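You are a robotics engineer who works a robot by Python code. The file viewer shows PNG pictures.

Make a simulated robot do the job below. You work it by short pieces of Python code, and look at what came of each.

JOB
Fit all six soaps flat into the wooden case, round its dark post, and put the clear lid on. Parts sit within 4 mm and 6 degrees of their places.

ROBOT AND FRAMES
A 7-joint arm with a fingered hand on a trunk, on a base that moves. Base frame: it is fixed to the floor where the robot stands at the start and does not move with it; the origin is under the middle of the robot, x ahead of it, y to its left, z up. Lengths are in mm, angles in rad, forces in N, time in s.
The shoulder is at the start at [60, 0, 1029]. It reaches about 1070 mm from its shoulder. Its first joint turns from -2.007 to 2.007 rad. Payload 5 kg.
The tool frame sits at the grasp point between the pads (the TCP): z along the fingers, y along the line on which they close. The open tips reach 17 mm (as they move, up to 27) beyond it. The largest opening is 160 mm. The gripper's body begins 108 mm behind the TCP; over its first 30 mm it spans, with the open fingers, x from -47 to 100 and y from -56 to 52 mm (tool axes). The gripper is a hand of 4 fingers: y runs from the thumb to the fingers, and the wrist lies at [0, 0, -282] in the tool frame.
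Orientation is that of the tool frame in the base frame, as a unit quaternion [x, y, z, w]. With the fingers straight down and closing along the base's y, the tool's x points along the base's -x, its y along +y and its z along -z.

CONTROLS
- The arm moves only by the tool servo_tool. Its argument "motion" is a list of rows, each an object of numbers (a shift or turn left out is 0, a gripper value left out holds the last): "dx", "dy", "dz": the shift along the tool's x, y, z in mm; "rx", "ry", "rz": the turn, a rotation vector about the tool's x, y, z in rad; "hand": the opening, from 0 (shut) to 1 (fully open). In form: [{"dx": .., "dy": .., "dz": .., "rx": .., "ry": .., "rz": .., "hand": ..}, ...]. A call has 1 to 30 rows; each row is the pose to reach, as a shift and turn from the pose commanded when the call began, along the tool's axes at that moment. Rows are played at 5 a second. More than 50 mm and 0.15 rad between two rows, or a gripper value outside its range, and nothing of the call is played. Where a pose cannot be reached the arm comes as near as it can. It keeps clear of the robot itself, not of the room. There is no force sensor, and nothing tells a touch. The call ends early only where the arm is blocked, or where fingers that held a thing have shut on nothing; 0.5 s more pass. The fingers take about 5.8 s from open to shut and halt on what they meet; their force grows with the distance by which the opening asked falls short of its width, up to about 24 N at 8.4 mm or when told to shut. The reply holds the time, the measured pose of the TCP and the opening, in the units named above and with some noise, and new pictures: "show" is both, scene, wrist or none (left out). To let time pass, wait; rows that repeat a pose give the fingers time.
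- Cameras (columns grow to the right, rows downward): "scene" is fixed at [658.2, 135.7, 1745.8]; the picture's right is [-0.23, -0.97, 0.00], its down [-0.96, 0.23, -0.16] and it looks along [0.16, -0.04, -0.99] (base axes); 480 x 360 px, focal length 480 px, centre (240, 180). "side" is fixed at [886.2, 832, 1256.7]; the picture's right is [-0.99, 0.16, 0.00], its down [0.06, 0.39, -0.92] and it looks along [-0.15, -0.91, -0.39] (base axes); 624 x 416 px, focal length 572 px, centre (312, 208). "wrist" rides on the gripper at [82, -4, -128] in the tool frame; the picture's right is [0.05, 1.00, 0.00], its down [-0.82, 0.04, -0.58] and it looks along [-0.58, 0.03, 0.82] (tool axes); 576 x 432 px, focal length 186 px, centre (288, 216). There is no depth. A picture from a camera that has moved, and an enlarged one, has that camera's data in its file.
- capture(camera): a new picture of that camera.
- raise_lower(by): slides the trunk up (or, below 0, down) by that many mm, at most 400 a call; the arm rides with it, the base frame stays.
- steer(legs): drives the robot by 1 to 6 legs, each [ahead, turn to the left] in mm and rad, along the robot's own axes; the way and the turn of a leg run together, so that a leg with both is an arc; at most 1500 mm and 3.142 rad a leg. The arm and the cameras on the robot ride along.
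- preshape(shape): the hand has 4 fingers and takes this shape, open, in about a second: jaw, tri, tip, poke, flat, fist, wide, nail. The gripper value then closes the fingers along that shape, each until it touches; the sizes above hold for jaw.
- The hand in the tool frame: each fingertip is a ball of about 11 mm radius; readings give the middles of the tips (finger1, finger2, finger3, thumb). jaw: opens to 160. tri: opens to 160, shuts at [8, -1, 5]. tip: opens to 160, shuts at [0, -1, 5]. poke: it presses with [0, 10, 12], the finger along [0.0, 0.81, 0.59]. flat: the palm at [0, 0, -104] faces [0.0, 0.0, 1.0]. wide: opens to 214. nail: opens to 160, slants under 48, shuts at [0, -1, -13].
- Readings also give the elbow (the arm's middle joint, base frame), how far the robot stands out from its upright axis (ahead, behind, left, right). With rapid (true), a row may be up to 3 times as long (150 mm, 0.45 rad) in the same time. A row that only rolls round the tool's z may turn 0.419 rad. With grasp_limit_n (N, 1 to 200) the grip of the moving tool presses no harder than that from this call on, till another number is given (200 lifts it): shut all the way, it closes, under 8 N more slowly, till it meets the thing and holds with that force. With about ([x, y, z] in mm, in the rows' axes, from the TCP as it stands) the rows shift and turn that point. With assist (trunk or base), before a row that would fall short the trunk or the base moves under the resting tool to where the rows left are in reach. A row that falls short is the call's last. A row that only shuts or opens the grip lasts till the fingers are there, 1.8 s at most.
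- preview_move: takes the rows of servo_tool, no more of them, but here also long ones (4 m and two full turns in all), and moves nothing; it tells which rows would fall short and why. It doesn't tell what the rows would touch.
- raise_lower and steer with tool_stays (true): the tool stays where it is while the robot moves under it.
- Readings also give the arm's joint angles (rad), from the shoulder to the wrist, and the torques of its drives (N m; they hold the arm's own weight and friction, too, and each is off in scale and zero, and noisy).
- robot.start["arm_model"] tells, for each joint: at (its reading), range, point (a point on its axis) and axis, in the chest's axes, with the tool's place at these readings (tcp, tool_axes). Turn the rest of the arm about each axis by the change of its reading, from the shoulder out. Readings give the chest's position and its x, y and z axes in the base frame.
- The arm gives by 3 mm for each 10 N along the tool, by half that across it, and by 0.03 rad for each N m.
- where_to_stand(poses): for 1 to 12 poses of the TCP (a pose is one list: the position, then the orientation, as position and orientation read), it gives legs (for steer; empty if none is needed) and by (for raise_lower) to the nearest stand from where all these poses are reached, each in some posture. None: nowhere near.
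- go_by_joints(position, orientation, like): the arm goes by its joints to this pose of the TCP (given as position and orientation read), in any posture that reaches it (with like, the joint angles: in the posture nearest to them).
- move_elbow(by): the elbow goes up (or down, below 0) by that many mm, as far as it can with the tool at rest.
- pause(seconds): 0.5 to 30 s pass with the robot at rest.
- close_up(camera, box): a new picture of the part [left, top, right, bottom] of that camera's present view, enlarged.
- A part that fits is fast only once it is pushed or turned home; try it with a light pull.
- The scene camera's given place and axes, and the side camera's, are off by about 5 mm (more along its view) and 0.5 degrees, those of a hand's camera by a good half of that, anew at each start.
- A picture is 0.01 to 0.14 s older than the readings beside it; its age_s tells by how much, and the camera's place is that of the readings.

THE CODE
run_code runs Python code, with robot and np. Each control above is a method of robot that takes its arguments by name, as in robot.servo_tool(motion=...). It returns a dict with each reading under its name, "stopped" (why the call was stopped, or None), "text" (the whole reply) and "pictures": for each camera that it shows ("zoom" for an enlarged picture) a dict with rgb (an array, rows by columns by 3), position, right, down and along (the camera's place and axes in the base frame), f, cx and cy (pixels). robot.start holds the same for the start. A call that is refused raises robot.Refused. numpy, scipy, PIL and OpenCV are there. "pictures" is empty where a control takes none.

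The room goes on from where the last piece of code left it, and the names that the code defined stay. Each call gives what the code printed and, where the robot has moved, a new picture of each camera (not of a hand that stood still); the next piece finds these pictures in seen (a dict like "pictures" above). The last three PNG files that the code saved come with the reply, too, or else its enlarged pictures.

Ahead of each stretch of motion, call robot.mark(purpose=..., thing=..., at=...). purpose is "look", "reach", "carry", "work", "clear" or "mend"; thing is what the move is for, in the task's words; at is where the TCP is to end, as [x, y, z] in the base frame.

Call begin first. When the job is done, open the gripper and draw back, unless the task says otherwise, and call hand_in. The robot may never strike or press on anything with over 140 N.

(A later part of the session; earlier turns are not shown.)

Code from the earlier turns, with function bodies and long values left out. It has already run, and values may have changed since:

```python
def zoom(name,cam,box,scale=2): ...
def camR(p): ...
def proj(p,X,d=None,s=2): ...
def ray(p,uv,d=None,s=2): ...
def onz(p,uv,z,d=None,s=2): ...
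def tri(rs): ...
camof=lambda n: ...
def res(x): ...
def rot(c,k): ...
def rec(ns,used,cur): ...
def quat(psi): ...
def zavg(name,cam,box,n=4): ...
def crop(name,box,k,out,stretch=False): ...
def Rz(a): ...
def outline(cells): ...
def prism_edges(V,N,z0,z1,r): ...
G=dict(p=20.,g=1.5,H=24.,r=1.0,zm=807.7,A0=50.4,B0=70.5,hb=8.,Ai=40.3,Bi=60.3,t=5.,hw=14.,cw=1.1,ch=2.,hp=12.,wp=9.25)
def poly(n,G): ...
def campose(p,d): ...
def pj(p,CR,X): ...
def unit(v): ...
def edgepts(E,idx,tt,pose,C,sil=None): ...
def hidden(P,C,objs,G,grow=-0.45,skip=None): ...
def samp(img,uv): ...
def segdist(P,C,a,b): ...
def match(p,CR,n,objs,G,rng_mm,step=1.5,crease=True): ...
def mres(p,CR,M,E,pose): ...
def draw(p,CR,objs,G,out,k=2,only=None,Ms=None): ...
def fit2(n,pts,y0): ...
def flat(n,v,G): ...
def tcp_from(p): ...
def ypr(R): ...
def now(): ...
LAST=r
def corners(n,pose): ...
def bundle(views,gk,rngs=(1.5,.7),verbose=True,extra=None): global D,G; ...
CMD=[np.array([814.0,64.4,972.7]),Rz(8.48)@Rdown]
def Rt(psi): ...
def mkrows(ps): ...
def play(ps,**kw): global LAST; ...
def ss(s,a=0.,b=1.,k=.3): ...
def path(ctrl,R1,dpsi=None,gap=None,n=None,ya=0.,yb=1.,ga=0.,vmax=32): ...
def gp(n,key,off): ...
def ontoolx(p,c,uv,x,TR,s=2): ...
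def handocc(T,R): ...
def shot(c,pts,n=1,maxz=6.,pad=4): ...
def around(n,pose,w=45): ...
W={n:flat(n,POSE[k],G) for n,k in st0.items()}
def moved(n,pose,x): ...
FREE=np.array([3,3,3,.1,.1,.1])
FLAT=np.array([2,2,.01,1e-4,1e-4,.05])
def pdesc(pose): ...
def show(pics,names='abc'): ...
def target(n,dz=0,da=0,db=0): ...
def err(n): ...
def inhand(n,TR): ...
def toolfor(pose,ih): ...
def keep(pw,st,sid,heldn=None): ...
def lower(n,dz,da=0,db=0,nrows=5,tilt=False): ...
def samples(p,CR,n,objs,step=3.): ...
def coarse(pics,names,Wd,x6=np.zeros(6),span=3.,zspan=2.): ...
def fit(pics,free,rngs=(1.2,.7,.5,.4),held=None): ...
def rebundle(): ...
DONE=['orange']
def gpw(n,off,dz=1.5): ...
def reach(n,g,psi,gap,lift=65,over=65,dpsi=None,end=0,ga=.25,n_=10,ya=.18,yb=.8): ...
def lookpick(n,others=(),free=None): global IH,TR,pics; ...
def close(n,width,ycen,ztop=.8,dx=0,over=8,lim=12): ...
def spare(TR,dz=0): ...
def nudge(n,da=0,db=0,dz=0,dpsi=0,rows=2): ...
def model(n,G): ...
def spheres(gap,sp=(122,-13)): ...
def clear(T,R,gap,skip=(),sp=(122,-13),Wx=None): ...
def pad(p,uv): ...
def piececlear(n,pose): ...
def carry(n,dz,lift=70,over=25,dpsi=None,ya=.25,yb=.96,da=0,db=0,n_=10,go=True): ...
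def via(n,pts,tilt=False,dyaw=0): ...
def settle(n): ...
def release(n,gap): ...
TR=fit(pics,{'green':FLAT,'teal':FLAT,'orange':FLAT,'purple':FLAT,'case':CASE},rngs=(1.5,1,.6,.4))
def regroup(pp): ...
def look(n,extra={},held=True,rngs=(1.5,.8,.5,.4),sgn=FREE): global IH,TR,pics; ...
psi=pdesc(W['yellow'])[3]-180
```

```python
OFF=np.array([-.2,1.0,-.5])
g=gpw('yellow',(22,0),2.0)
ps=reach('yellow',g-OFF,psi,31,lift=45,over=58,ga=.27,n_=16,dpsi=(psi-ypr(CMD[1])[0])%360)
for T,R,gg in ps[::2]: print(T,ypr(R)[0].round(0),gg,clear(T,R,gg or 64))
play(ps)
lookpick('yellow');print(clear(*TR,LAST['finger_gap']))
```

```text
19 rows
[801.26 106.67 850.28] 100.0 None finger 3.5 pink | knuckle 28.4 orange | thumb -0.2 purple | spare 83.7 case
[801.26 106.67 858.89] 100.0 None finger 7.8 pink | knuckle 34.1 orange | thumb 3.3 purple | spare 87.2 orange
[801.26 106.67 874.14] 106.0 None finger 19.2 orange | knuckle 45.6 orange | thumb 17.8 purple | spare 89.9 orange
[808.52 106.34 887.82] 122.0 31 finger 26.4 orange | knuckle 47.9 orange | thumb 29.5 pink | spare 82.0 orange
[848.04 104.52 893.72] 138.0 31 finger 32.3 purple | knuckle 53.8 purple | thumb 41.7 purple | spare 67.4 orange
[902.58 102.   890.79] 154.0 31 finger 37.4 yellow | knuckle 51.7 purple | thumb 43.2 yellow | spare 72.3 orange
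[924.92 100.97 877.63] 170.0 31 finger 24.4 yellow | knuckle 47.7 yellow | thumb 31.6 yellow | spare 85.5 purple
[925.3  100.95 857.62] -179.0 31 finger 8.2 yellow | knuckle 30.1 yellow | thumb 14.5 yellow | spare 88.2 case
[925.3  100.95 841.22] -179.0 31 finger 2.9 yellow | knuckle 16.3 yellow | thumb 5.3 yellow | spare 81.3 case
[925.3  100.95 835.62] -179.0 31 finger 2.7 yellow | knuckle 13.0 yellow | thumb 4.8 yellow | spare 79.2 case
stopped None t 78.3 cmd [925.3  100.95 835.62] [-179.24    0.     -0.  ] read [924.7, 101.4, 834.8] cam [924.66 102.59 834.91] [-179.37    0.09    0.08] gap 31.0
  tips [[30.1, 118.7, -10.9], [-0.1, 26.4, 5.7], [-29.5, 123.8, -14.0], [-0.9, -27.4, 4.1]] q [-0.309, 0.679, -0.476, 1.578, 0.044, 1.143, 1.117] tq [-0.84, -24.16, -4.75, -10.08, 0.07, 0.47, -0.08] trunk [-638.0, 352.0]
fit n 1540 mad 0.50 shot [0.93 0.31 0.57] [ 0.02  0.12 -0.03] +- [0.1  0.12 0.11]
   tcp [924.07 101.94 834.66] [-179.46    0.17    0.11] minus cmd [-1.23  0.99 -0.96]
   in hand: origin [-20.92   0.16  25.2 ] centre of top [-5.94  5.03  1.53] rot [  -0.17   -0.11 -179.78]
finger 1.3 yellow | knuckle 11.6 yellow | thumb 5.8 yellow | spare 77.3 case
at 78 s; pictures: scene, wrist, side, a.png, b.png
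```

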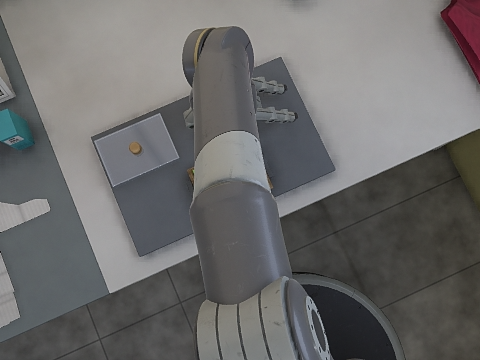

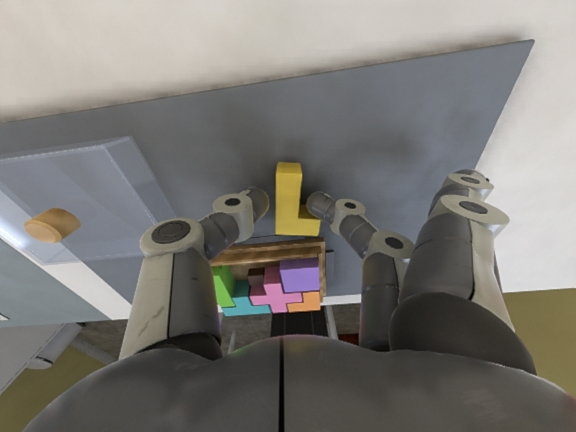

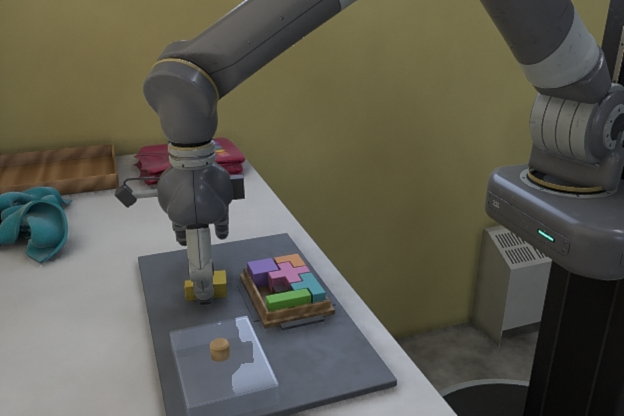

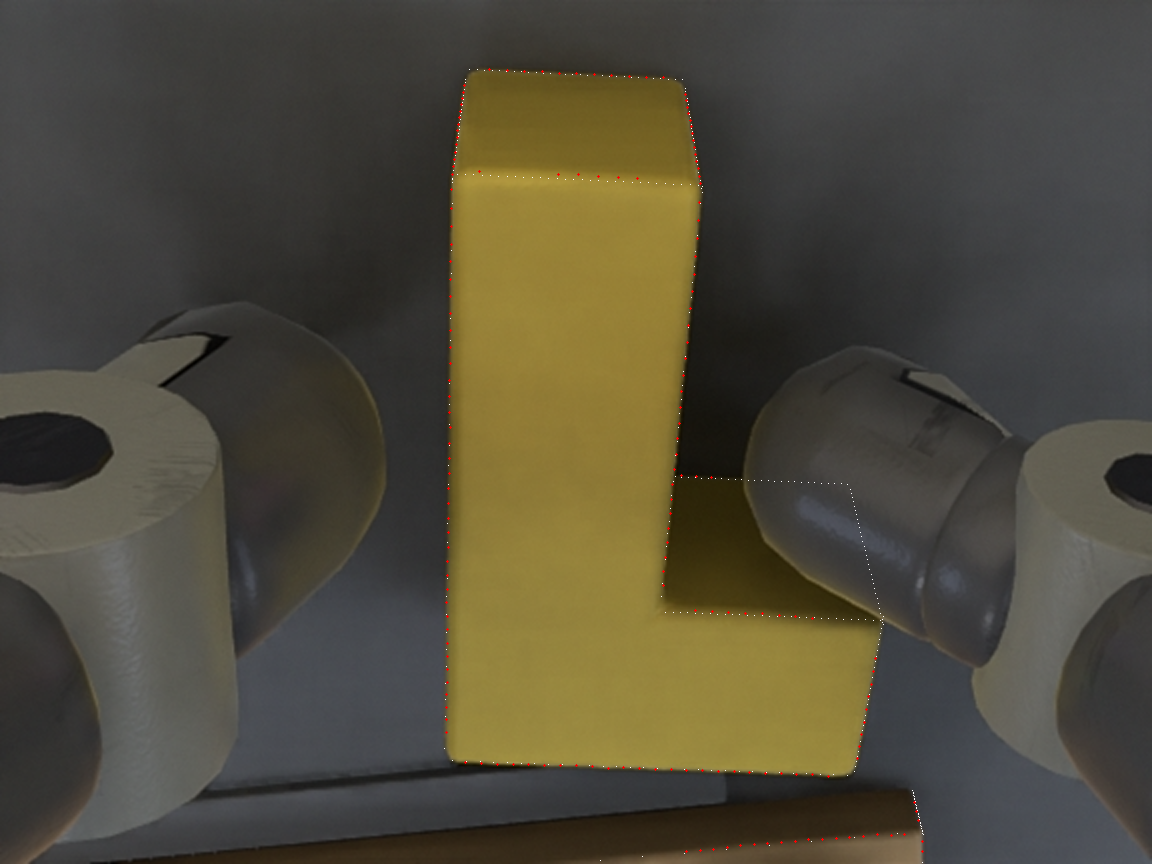

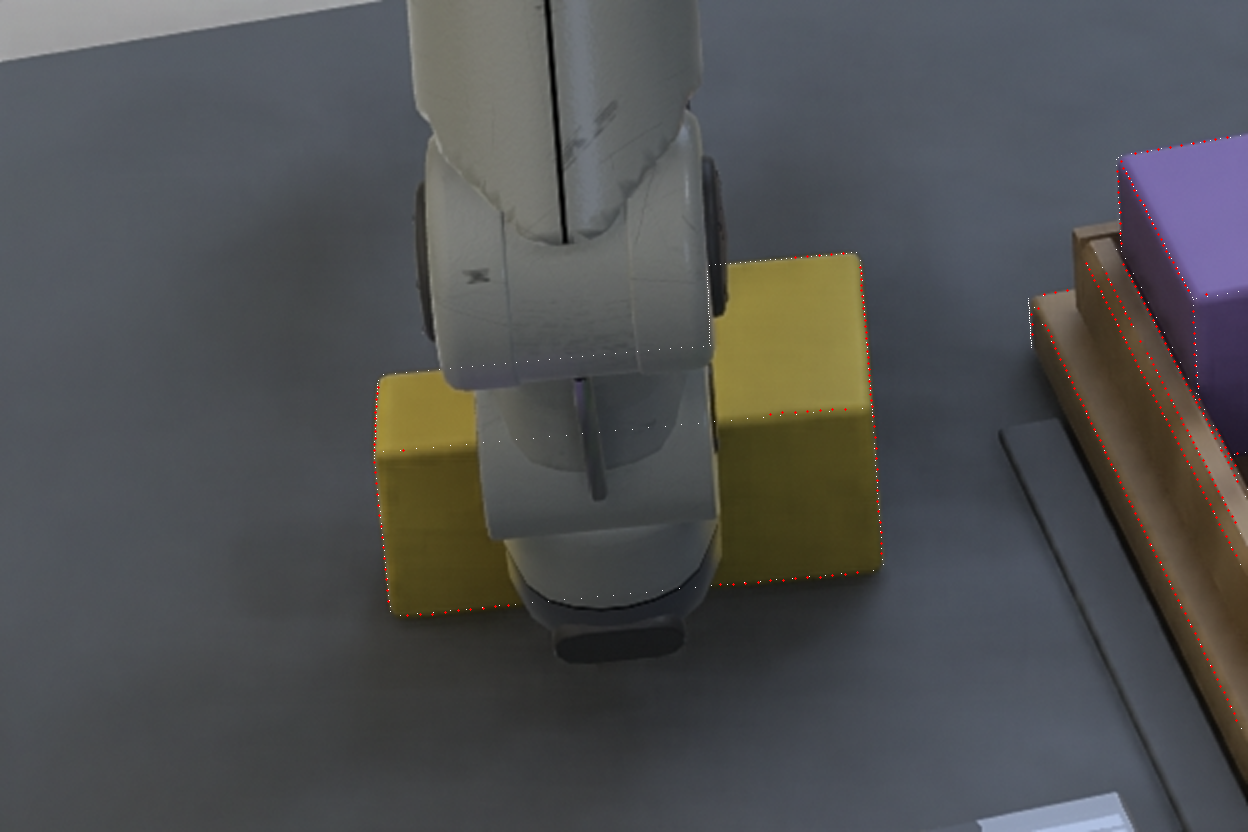

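```python
play([(CMD[0],CMD[1],0)],grasp_limit_n=13)
lookpick('yellow',free={'yellow':FREE})
assert 13<LAST['finger_gap']<19 and np.abs(pdesc(W['yellow'])[4:]).max()<4
OFF=np.array([0,1.7,0.3])
ps=carry('yellow',29,da=.8,db=-.2,lift=68,dpsi=-80)
look('yellow',extra={m:FLAT*.2 for m in DONE})
for m in DONE: err(m)
```

```text
stopped None t 79.8 cmd [925.3  100.95 835.62] [-179.24    0.     -0.  ] read [924.8, 101.4, 834.4] cam [924.77 102.67 834.41] [-179.37    0.07    0.08] gap 15.7
  tips [[30.2, 111.7, -4.0], [0.6, 17.5, 6.0], [-30.0, 113.2, -4.9], [-0.1, -19.5, 2.4]] q [-0.309, 0.679, -0.476, 1.578, 0.045, 1.141, 1.119] tq [-0.22, -23.13, -4.08, -10.42, -0.05, 0.62, -0.09] trunk [-638.0, 352.0]
fit n 1461 mad 0.48 shot [0.79 0.57 0.45] [ 0.    0.09 -0.01] +- [0.19 0.13 0.12]
   yellow [903.17 101.87 810.08   0.76   0.96  -0.14] +- [0.04 0.09 0.07] [0.24 0.18 0.11]
   tcp [924.07 102.06 834.38] [-179.43    0.14    0.09] minus cmd [-1.23  1.1  -1.24]
   in hand: origin [-20.86   0.04  24.33] centre of top [-5.94  5.33  0.72] rot [   0.82   -0.24 -179.8 ]
16 rows [(24.0, 'case'), (24.4, 'case'), (29.1, 'case'), (34.6, 'case'), (38.6, 'purple'), (38.5, 'purple'), (35.2, 'purple'), (33.5, 'purple'), (30.4, 'pink'), (26.5, 'pink'), (21.7, 'pink'), (16.4, 'pink'), (11.3, 'pink'), (7.5, 'pink'), (5.3, 'purple'), (4.6, 'purple')]
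stopped None t 83.3 cmd [839.05 131.97 869.92] [100.51   0.08   0.84] read [839.3, 131.1, 870.5] cam [842.04 132.81 870.13] [100.54   0.07   0.68] gap 15.0
  tips [[30.3, 105.3, 0.1], [0.6, 17.5, 6.0], [-30.5, 95.3, 5.2], [0.5, -20.4, 5.1]] q [-0.723, 0.565, -0.864, 1.834, 0.19, 1.166, 2.428] tq [-0.09, -17.78, -5.41, -9.03, -0.06, 0.79, -0.21] trunk [-638.0, 352.0]
fit n 1959 mad 0.55 shot [2.42 0.23 0.29] [-0.13 -0.02 -0.1 ] +- [0.23 0.3  0.12]
   yellow [835.4  152.46 845.37 -79.36  -0.88   0.02] +- [0.04 0.08 0.07] [0.21 0.19 0.09]
   case [810.03 119.15 809.5   10.68   0.    -0.  ] +- [0.03 0.04 0.01] [0.01 0.01 0.04]
   orange [ 789.16   63.71  817.51 -169.31    0.      0.  ] +- [0.07 0.06 0.  ] [0.   0.   0.18]
   teal [774.19 143.74 817.5  101.11  -0.     0.  ] +- [0.05 0.1  0.  ] [0.   0.   0.15]
   green [811.01 170.74 817.5  100.43  -0.     0.  ] +- [0.07 0.1  0.  ] [0.  0.  0.3]
   purple [826.81  90.55 817.5  -79.43   0.     0.  ] +- [0.06 0.07 0.  ] [0.   0.   0.16]
   pink [801.75 107.23 817.5  -79.21   0.     0.  ] +- [0.07 0.07 0.  ] [0.   0.   0.12]
   tcp [839.61 132.28 869.86] [100.47  -0.08   0.72] minus cmd [ 0.56  0.32 -0.06]
   in hand [-20.59   0.16  24.52] change [0.28 0.12 0.18] [-0.28  0.69  0.04]
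   err yellow a,b,z [ 1.04 -2.01 28.63] rot [-0.87  0.19 -0.04]
   err orange a,b,z [-0.73 -0.51  0.54] rot [-0.    0.    0.01]
   err teal a,b,z [-0.6   0.79  0.53] rot [-0.    0.    0.42]
   err green a,b,z [0.51 0.43 0.53] rot [-0.    0.   -0.26]
   err purple a,b,z [ 1.15 -1.17  0.53] rot [-0.    0.   -0.12]
   err pink a,b,z [-0.32 -0.16  0.53] rot [-0.   0.   0.1]
at 83 s; pictures: scene, wrist, side, a.png, b.png
```

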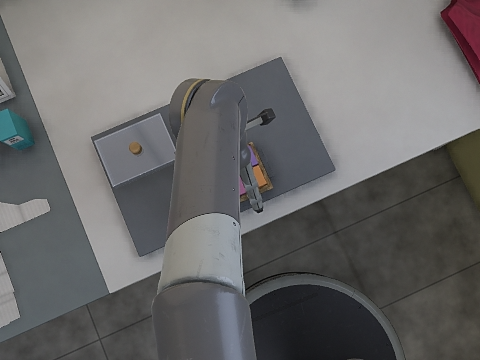

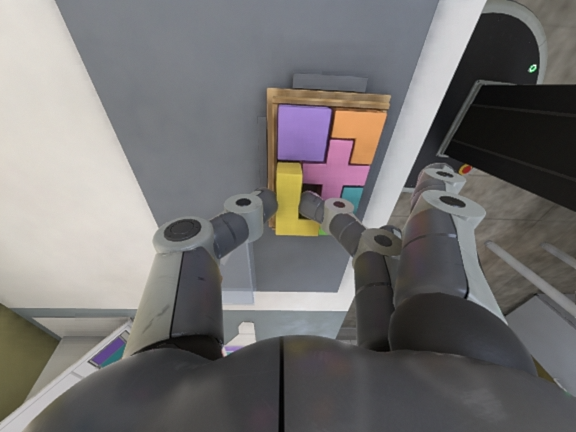

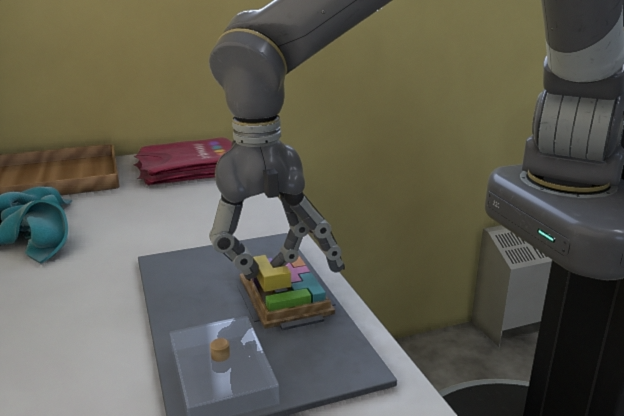

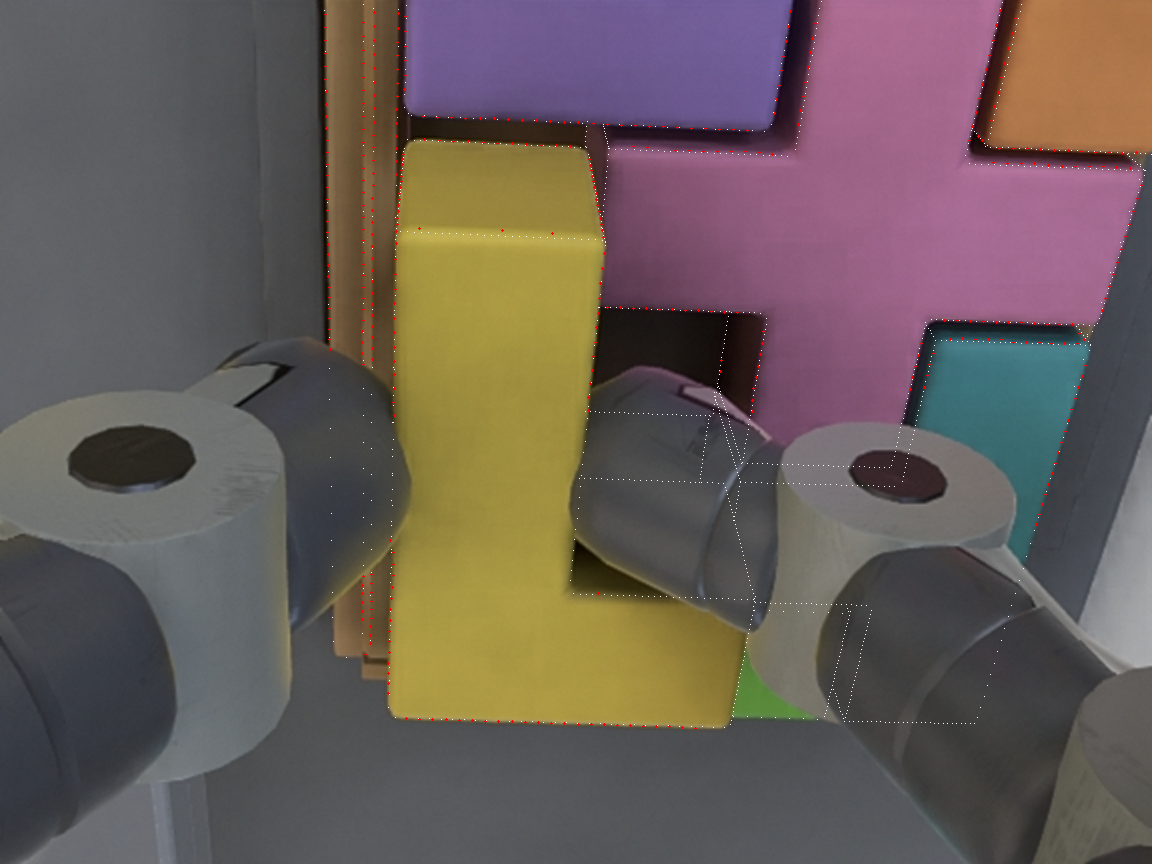

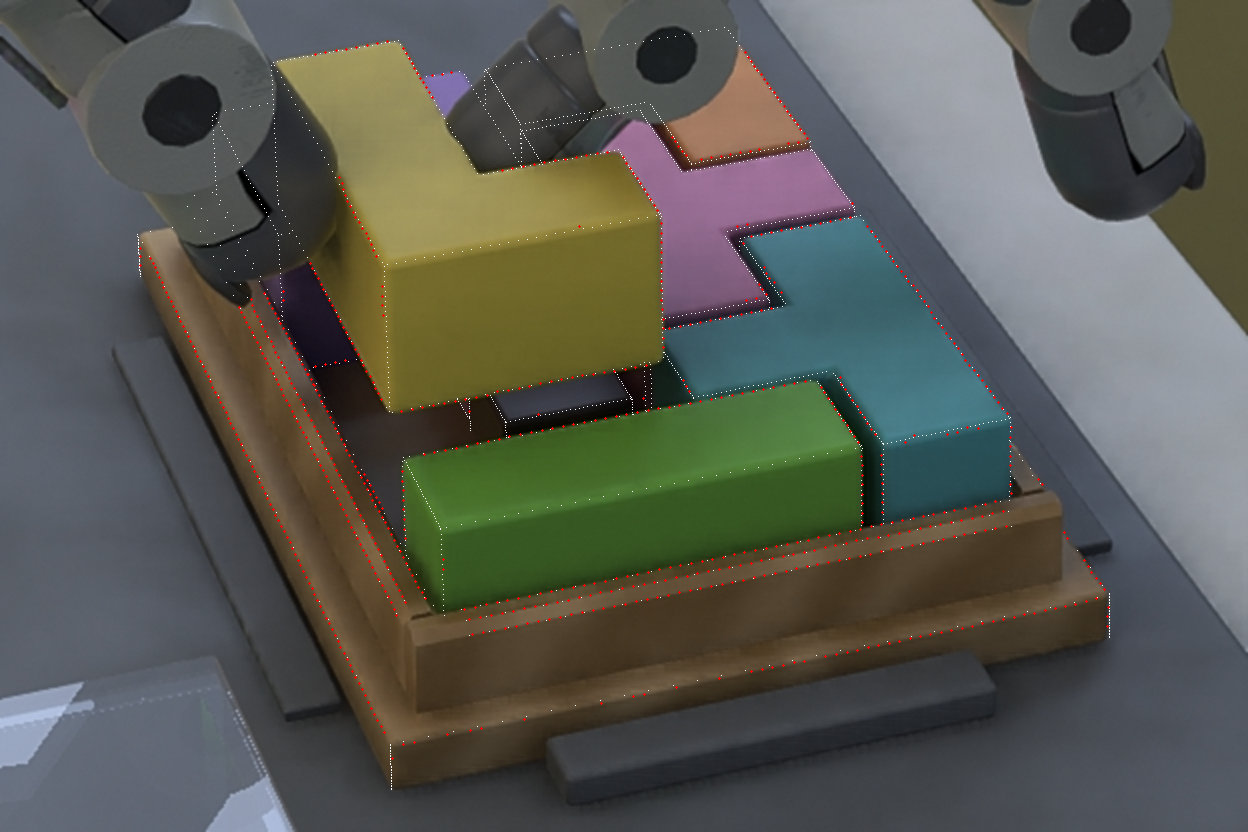

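```python
via('yellow',[(.9,-.9,28),(.9,-.6,26.5),(.8,-.6,23.5),(.6,-.5,20),(.4,-.4,17.2),(.4,-.4,16)],tilt=True)
look('yellow',extra={m:FLAT*.2 for m in DONE})
for m in DONE: err(m)
print(clear(*TR,15,['yellow'],(95,4)))
```

```text
end: finger 3.6 pink | knuckle 15.3 pink | thumb 12.3 case | spare 16.5 orange
stopped None t 84.9 cmd [838.11 133.06 857.21] [100.56   0.97   0.82] read [837.2, 133.5, 857.2] cam [838.92 134.19 857.57] [100.68   1.12   0.83] gap 15.0
  tips [[30.3, 105.3, 0.1], [0.6, 17.5, 6.0], [-30.5, 95.3, 5.2], [0.5, -20.4, 5.1]] q [-0.702, 0.578, -0.843, 1.845, 0.229, 1.147, 2.409] tq [0.54, -17.52, -5.14, -9.44, 0.12, 0.67, -0.12] trunk [-638.0, 352.0]
fit n 1847 mad 0.47 shot [0.58 0.93 0.17] [-0.08  0.03 -0.14] +- [0.23 0.26 0.09]
   yellow [834.09 155.4  833.94 -79.38   0.62   0.2 ] +- [0.04 0.07 0.07] [0.21 0.19 0.08]
   case [810.02 119.15 809.5   10.68   0.    -0.  ] +- [0.03 0.04 0.01] [0.01 0.01 0.05]
   orange [ 789.19   63.68  817.51 -169.27    0.      0.  ] +- [0.08 0.07 0.  ] [0.   0.   0.18]
   teal [774.2  143.73 817.5  101.12  -0.     0.  ] +- [0.05 0.11 0.  ] [0.   0.   0.15]
   green [811.01 170.87 817.5  100.63  -0.     0.  ] +- [0.07 0.08 0.  ] [0.   0.   0.22]
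   purple [826.77  90.57 817.5  -79.3    0.     0.  ] +- [0.06 0.07 0.  ] [0.   0.   0.15]
   pink [801.77 107.21 817.5  -79.14   0.     0.  ] +- [0.07 0.07 0.  ] [0.   0.   0.13]
   tcp [838.26 134.71 857.87] [100.55   1.03   0.87] minus cmd [0.16 1.64 0.66]
   in hand [-20.62   0.04  24.36] change [-0.04 -0.12 -0.16] [ 0.04 -0.4   0.09]
   err yellow a,b,z [ 0.3   1.11 16.8 ] rot [ 0.65  0.09 -0.06]
   err orange a,b,z [-0.7  -0.54  0.54] rot [-0.    0.    0.04]
   err teal a,b,z [-0.58  0.77  0.53] rot [-0.    0.    0.44]
   err green a,b,z [0.55 0.55 0.53] rot [-0.    0.   -0.06]
   err purple a,b,z [ 1.14 -1.13  0.53] rot [-0.    0.    0.01]
   err pink a,b,z [-0.3  -0.18  0.53] rot [-0.    0.    0.18]
finger 5.0 pink | knuckle 16.0 pink | thumb 12.9 case | spare 17.1 orange
at 85 s; pictures: scene, wrist, side, a.png, b.png
```

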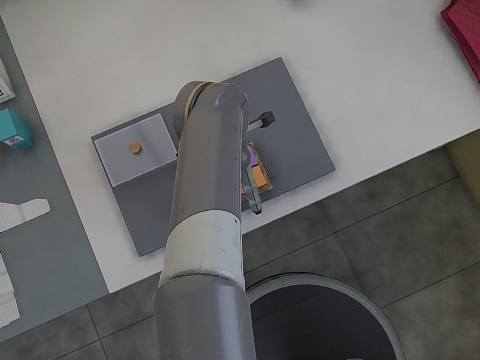

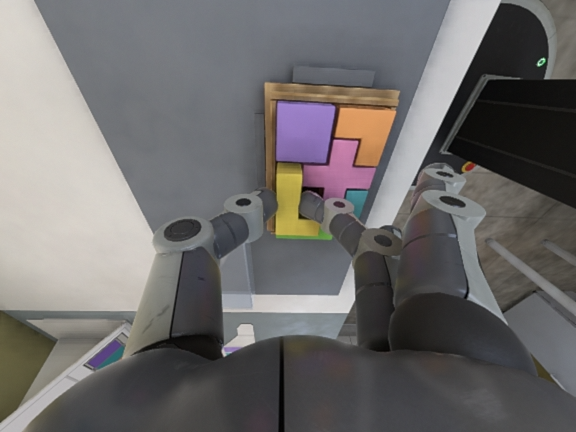

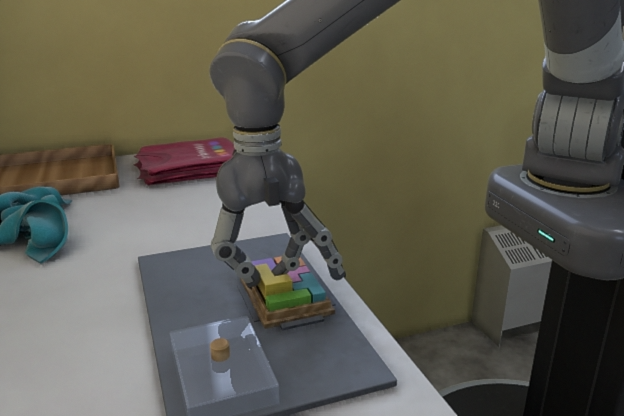

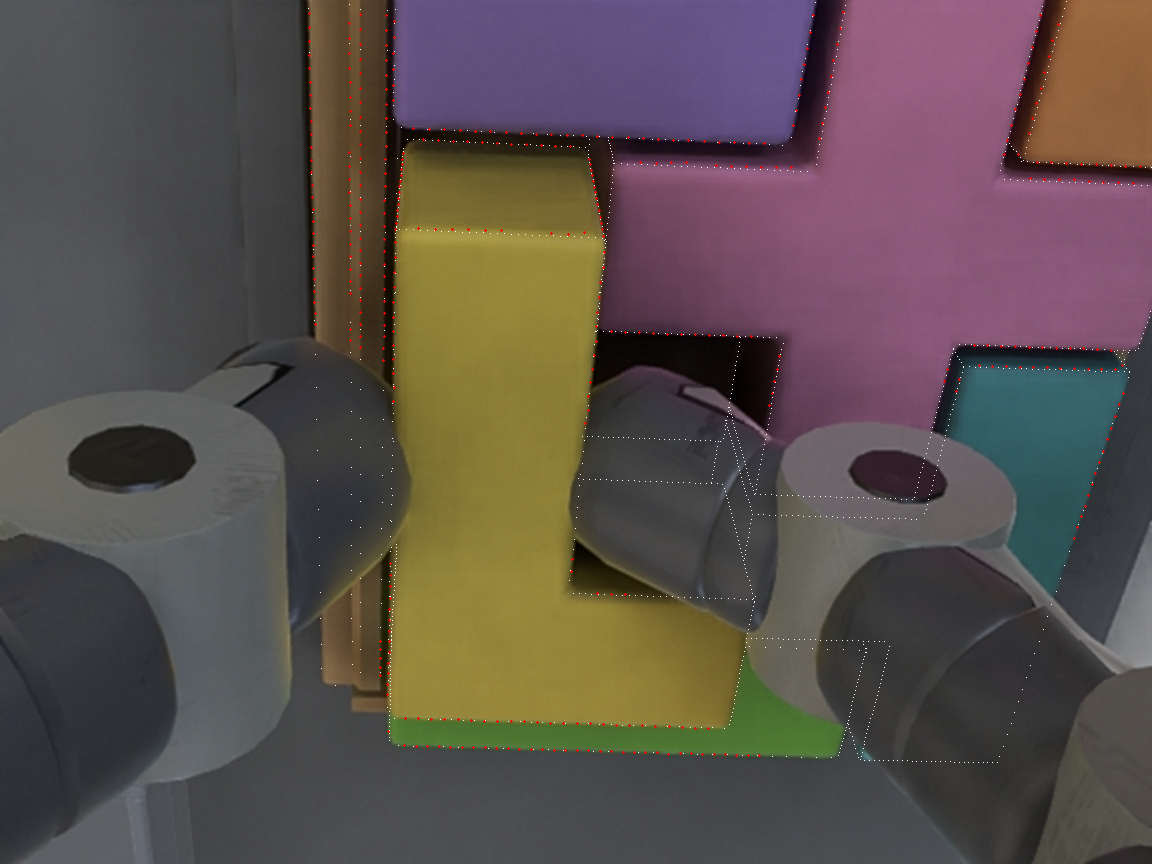

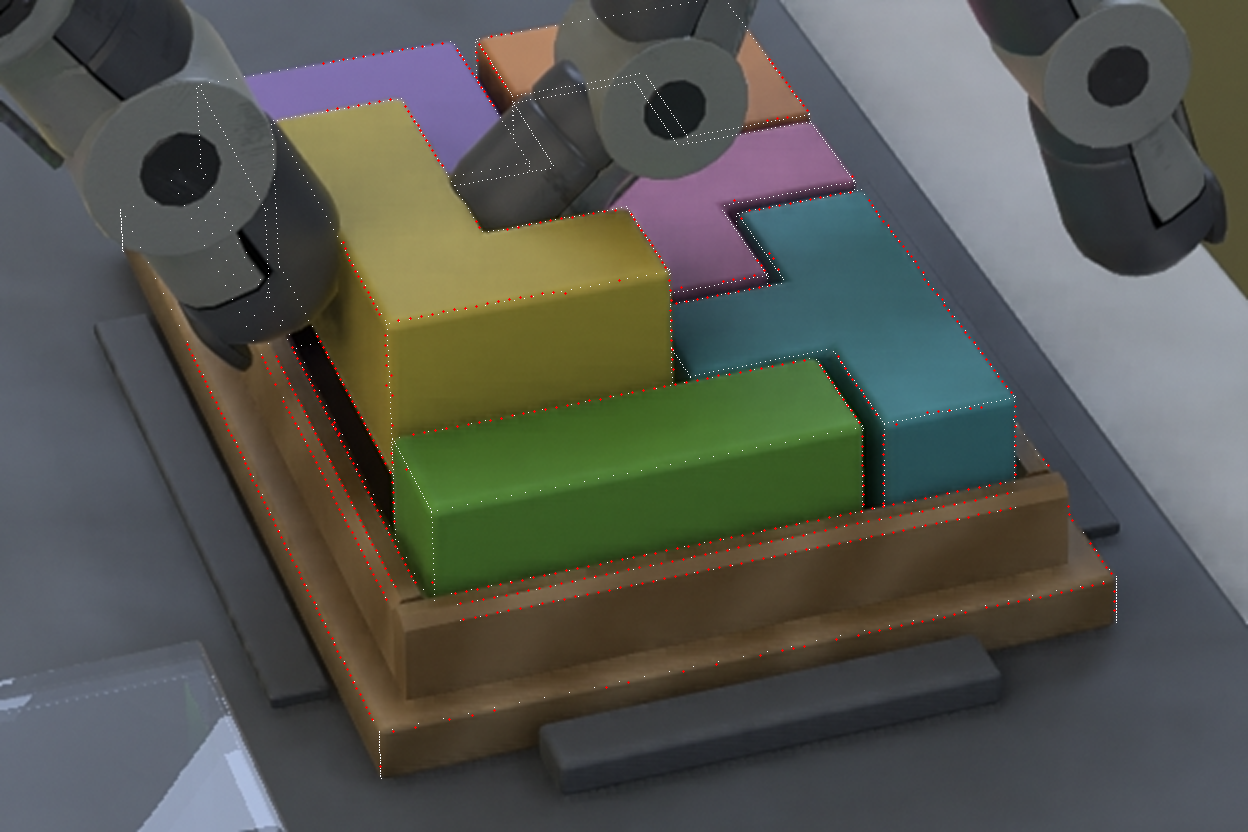

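```python
via('yellow',[(.3,.9,15.3),(.3,.8,13),(.3,.8,11.5),(.3,.8,11)])
look('yellow',extra={m:FLAT*.2 for m in DONE})
print(clear(*TR,15,['yellow'],(95,4)),'||',clear(*TR,21.5,['yellow']))
```

```text
end: finger 1.9 pink | knuckle 10.2 pink | thumb 7.3 case | spare 14.8 orange
stopped None t 85.9 cmd [838.17 132.76 851.41] [100.62   0.97   0.82] read [840.0, 132.3, 852.0] cam [840.64 134.5  853.13] [100.58   1.07   0.93] gap 15.0
  tips [[30.3, 105.3, 0.1], [0.6, 17.5, 6.0], [-30.5, 95.3, 5.2], [0.5, -20.4, 5.1]] q [-0.693, 0.59, -0.836, 1.845, 0.241, 1.134, 2.403] tq [0.06, -18.24, -5.58, -9.36, 0.02, 0.57, -0.14] trunk [-638.0, 352.0]
fit n 1798 mad 0.53 shot [ 1.08 -0.65  0.8 ] [-0.14  0.04 -0.04] +- [0.23 0.25 0.09]
   yellow [835.53 154.58 827.96 -79.34   0.6    0.17] +- [0.05 0.08 0.08] [0.22 0.22 0.09]
   case [810.02 119.15 809.5   10.7    0.    -0.  ] +- [0.04 0.04 0.01] [0.01 0.01 0.05]
   orange [ 789.13   63.71  817.51 -169.3     0.      0.  ] +- [0.08 0.07 0.  ] [0.   0.   0.18]
   teal [774.19 143.76 817.5  101.1   -0.     0.  ] +- [0.05 0.11 0.  ] [0.   0.   0.15]
   green [811.02 170.85 817.5  100.62  -0.     0.  ] +- [0.06 0.08 0.  ] [0.  0.  0.2]
   purple [826.77  90.57 817.5  -79.38   0.     0.  ] +- [0.06 0.07 0.  ] [0.   0.   0.15]
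   pink [801.74 107.24 817.5  -79.19   0.     0.  ] +- [0.07 0.07 0.  ] [0.   0.   0.13]
   tcp [839.77 133.92 851.9 ] [100.52   0.93   0.88] minus cmd [1.6  1.16 0.49]
   in hand [-20.63   0.1   24.34] change [-0.01  0.07 -0.02] [ 0.06 -0.07 -0.07]
   err yellow a,b,z [ 1.57  0.02 10.82] rot [ 0.62  0.06 -0.04]
finger 1.1 pink | knuckle 10.1 pink | thumb 7.6 case | spare 13.5 orange || finger 1.2 pink | knuckle 10.9 pink | thumb 8.9 case | spare 44.9 orange
at 86 s; pictures: scene, wrist, side, a.png, b.png
```

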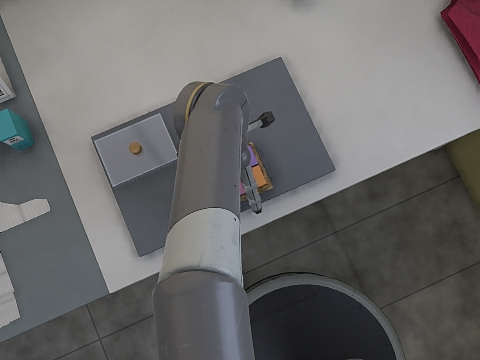

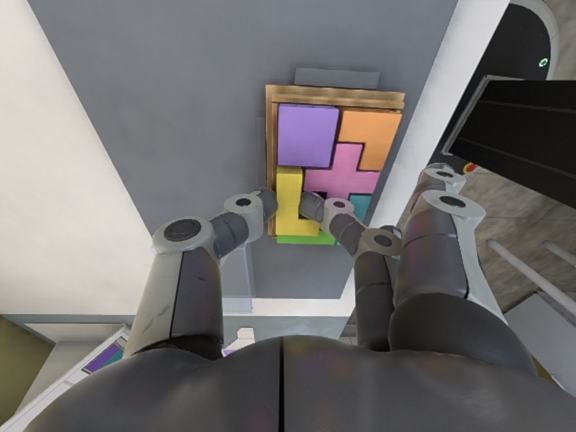

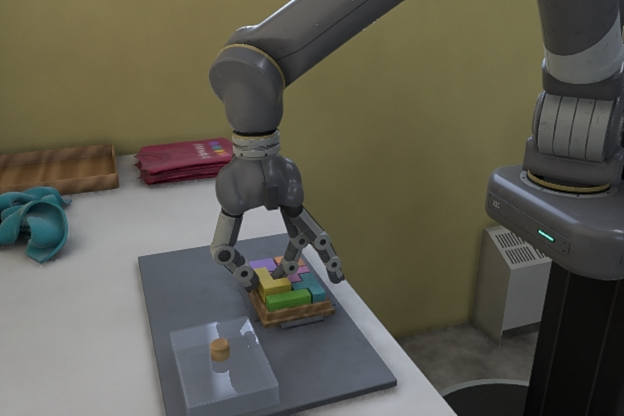

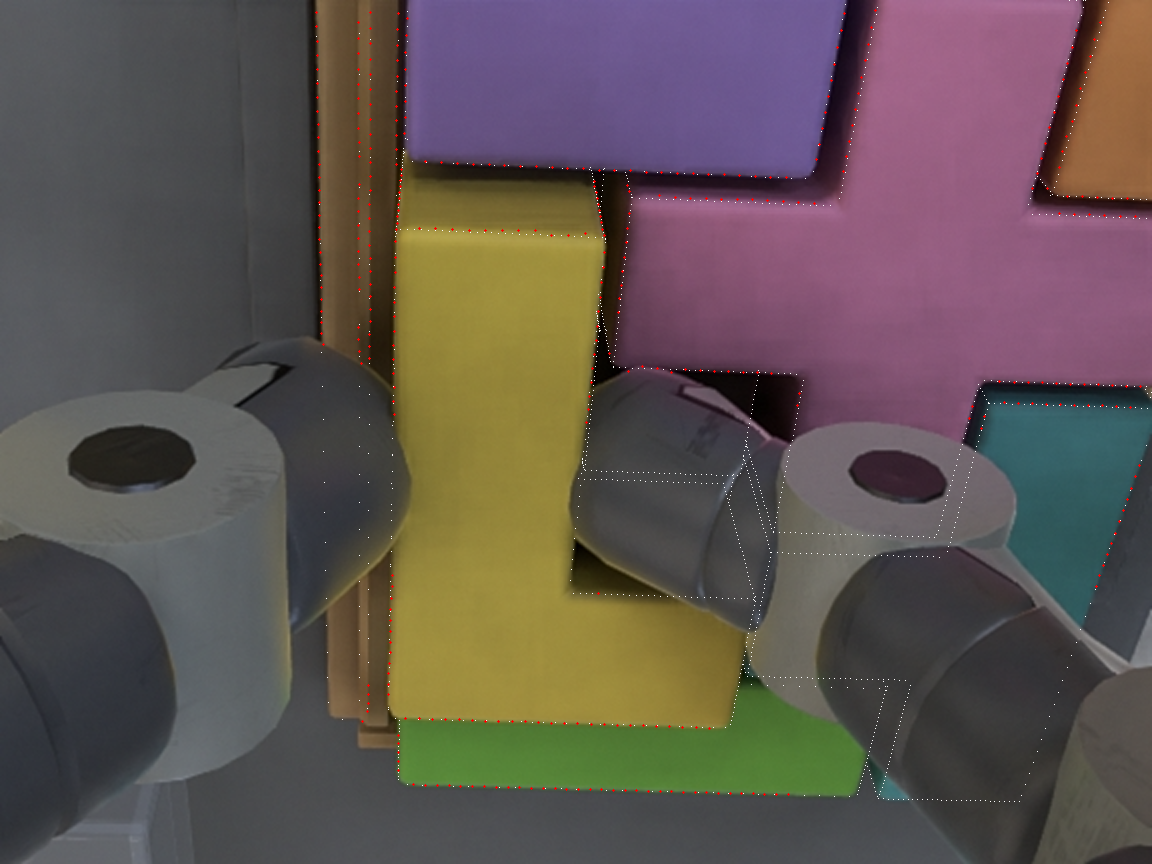

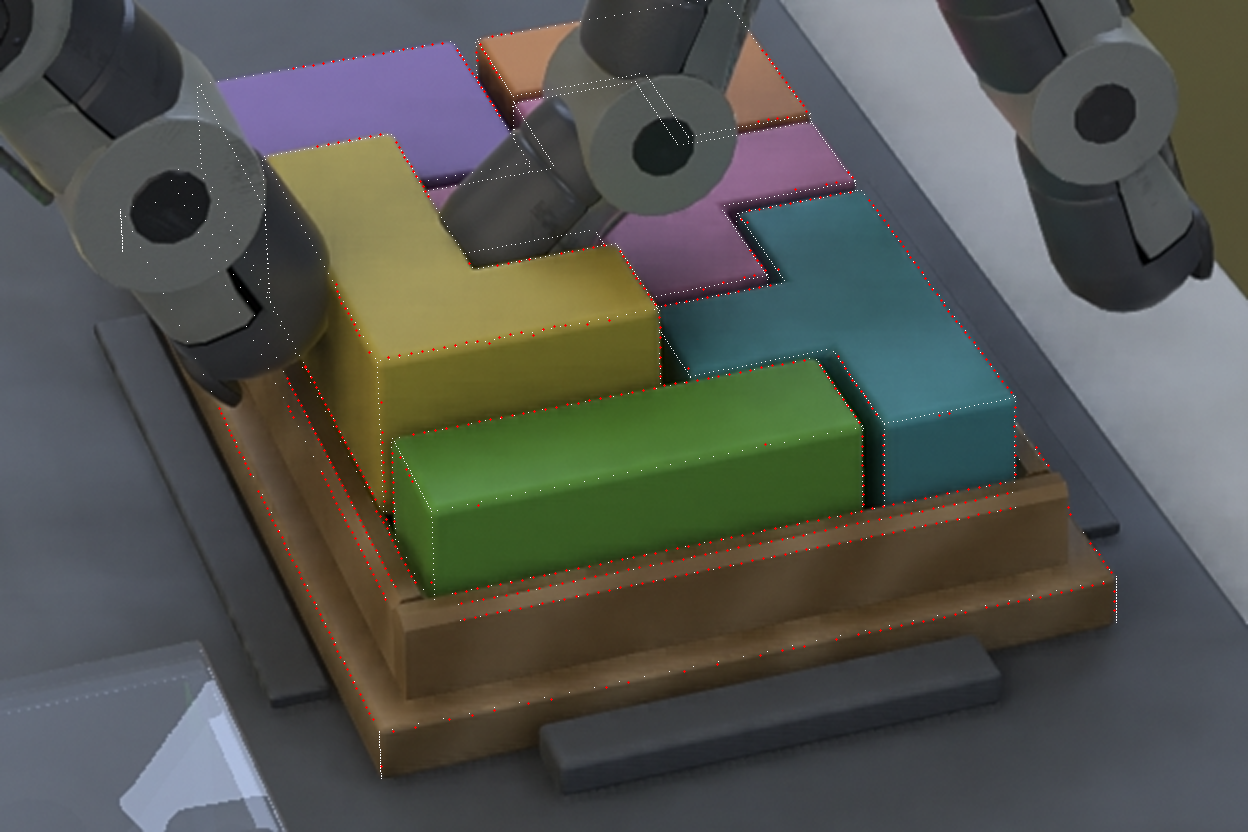

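```python
nudge('yellow',-.9,.3,-.2)
look('yellow',extra={m:FLAT*.2 for m in DONE})
print(clear(*TR,15,['yellow'],(95,4)),'||',clear(*TR,21.5,['yellow']))
```

```text
stopped None t 86.7 cmd [837.23 132.89 851.21] [100.62   0.97   0.82] read [839.2, 133.8, 853.0] cam [838.94 134.31 853.18] [100.65   1.13   0.84] gap 15.0
  tips [[30.3, 105.3, 0.1], [0.6, 17.5, 6.0], [-30.5, 95.3, 5.2], [0.5, -20.4, 5.1]] q [-0.698, 0.586, -0.838, 1.852, 0.243, 1.131, 2.405] tq [-0.52, -18.15, -5.68, -9.42, 0.11, 0.69, -0.11] trunk [-638.0, 352.0]
fit n 1817 mad 0.53 shot [ 0.73 -0.57  1.6 ] [-0.14  0.05 -0.08] +- [0.23 0.25 0.09]
   yellow [834.15 155.07 827.38 -79.41   0.61   0.09] +- [0.05 0.08 0.07] [0.21 0.22 0.09]
   case [809.99 119.15 809.5   10.68   0.    -0.  ] +- [0.04 0.04 0.01] [0.01 0.01 0.05]
   orange [ 789.14   63.69  817.51 -169.27    0.      0.  ] +- [0.08 0.07 0.  ] [0.   0.   0.18]
   teal [774.18 143.74 817.5  101.07  -0.     0.  ] +- [0.05 0.11 0.  ] [0.   0.   0.15]
   green [811.02 170.88 817.5  100.66  -0.     0.  ] +- [0.06 0.08 0.  ] [0.  0.  0.2]
   purple [826.72  90.57 817.5  -79.33   0.     0.  ] +- [0.06 0.07 0.  ] [0.   0.   0.15]
   pink [801.72 107.21 817.5  -79.17   0.     0.  ] +- [0.07 0.07 0.  ] [0.   0.   0.13]
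   tcp [838.27 134.35 851.37] [100.56   0.99   0.82] minus cmd [1.04 1.47 0.15]
   in hand [-20.65  -0.01  24.39] change [-0.02 -0.11  0.05] [0.   0.05 0.11]
   err yellow a,b,z [ 0.32  0.78 10.24] rot [ 0.62 -0.02 -0.09]
finger 1.5 pink | knuckle 9.5 pink | thumb 6.6 case | spare 14.6 orange || finger 0.2 pink | knuckle 10.3 pink | thumb 7.8 case | spare 45.8 orange
at 87 s; pictures: scene, wrist, side, a.png, b.png
```

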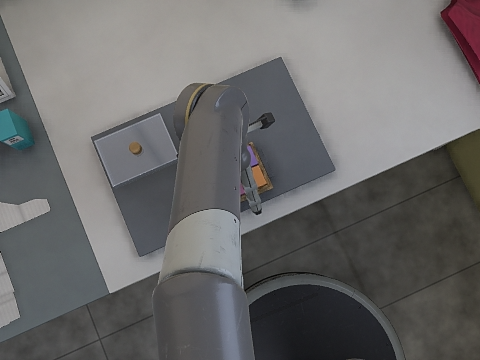

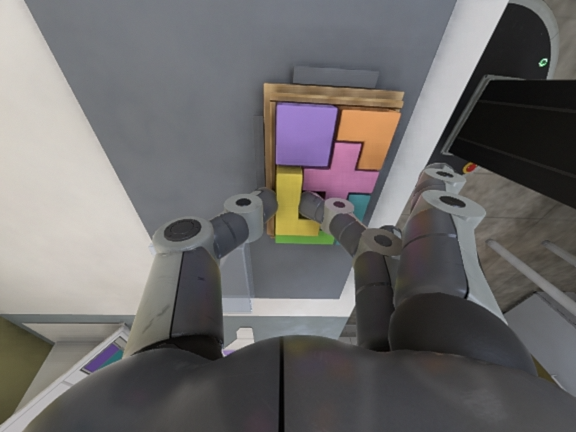

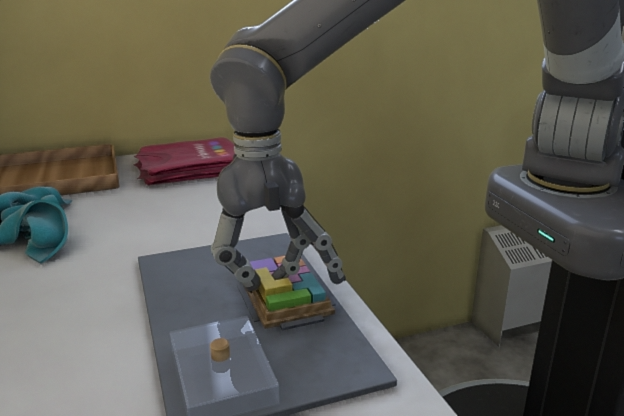

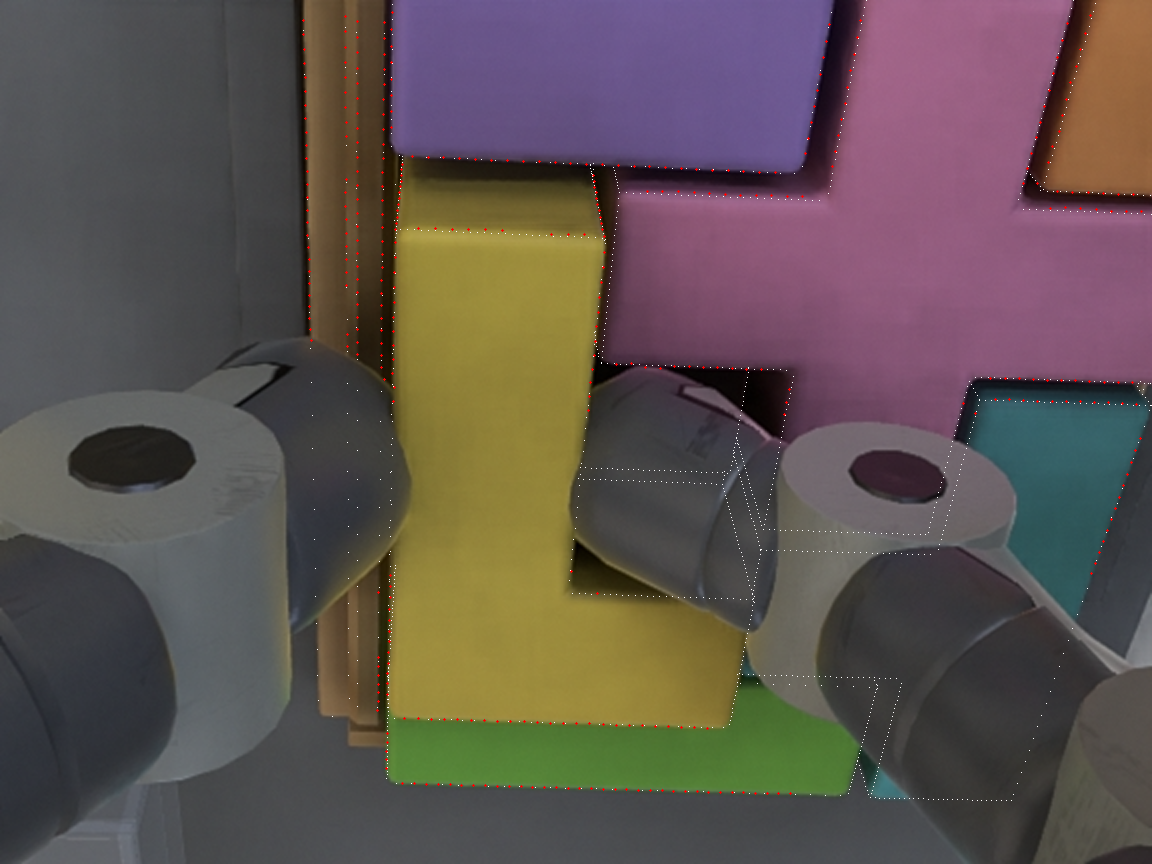

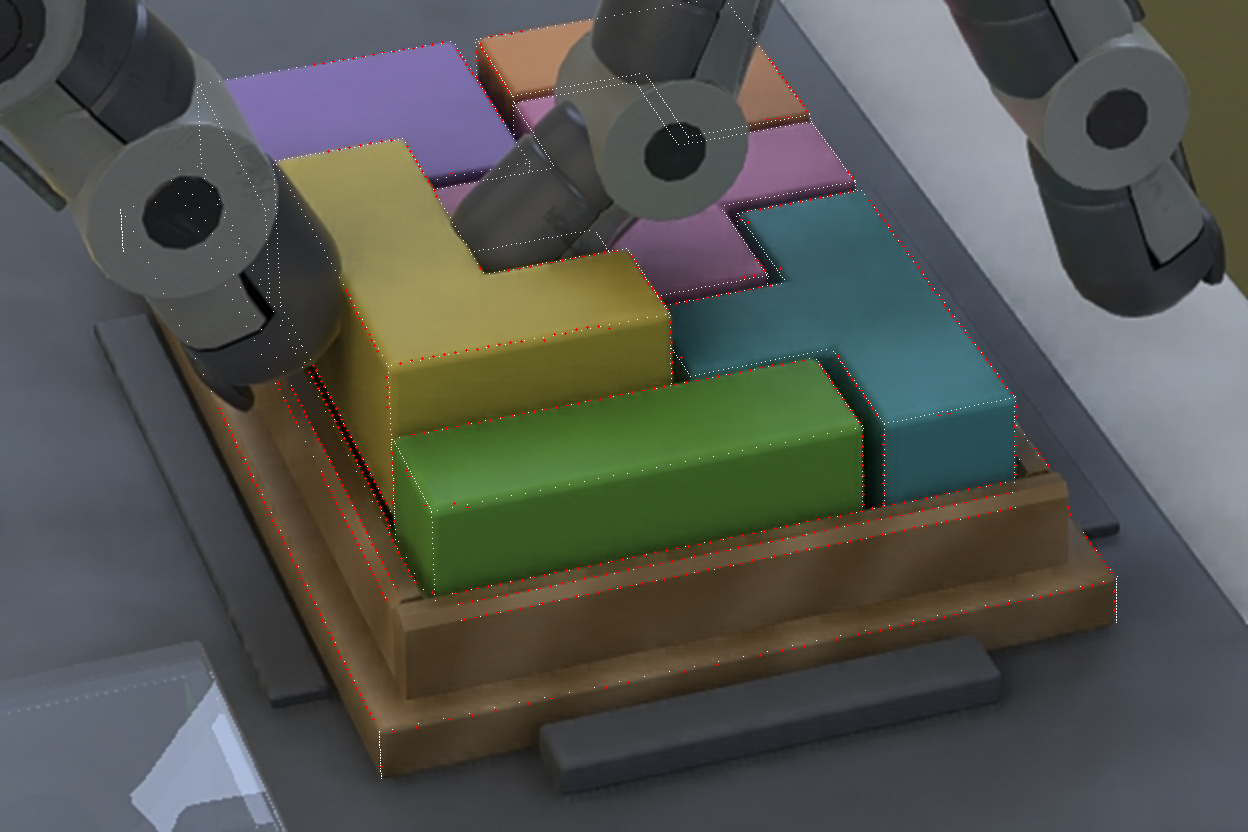

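```python
release('yellow',23);DONE.append('yellow')
print(clear(*TR,LAST['finger_gap']))
crop('lid_sd2',[0,0,624,416],2,'c.png',True)
```

```text
stopped None t 88.0 cmd [837.23 132.89 851.21] [100.62   0.97   0.82] read [839.2, 133.7, 853.1] cam [838.98 134.24 853.32] [100.63   1.14   0.88] gap 21.9
  tips [[29.7, 117.8, -7.9], [-0.1, 21.4, 5.8], [-30.5, 115.1, -7.1], [0.5, -24.4, 3.9]] q [-0.698, 0.586, -0.838, 1.852, 0.241, 1.133, 2.405] tq [-0.52, -17.45, -5.55, -9.67, 0.03, 0.69, -0.2] trunk [-638.0, 352.0]
fit n 2054 mad 0.50 shot [ 1.06 -0.26  1.72] [-0.13  0.06 -0.04] +- [0.23 0.24 0.09]
   yellow [834.14 154.32 817.59 -79.73   0.07  -0.02] +- [0.07 0.08 0.07] [0.24 0.3  0.1 ]
   case [810.04 119.16 809.5   10.71   0.    -0.  ] +- [0.04 0.04 0.01] [0.01 0.01 0.05]
   orange [ 789.21   63.7   817.51 -169.25    0.      0.  ] +- [0.09 0.06 0.01] [0.01 0.01 0.19]
   teal [774.21 143.72 817.5  101.11  -0.     0.  ] +- [0.05 0.11 0.01] [0.01 0.01 0.16]
   green [811.01 170.99 817.5  100.65   0.     0.  ] +- [0.05 0.08 0.01] [0.01 0.01 0.18]
   purple [826.76  90.6  817.5  -79.33   0.     0.  ] +- [0.06 0.07 0.01] [0.01 0.01 0.16]
   pink [801.52 107.15 817.5  -78.93   0.     0.  ] +- [0.07 0.07 0.01] [0.01 0.01 0.14]
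   tcp [837.95 134.54 851.6 ] [100.56   1.02   0.83] minus cmd [0.71 1.66 0.39]
   err yellow a,b,z [0.04 0.05 0.59] rot [ 0.06 -0.03 -0.44]
   err orange a,b,z [-0.72 -0.53  0.53] rot [-0.    0.    0.05]
   err teal a,b,z [-0.58  0.77  0.53] rot [-0.   0.   0.4]
   err green a,b,z [0.56 0.65 0.52] rot [-0.    0.   -0.06]
   err purple a,b,z [ 1.1  -1.13  0.53] rot [-0.    0.   -0.04]
   err pink a,b,z [-0.58 -0.2   0.53] rot [-0.    0.    0.36]
finger -0.1 pink | knuckle 10.6 pink | thumb 2.8 yellow | spare 46.3 orange
at 88 s; pictures: scene, wrist, side, a.png, b.png, c.png
```

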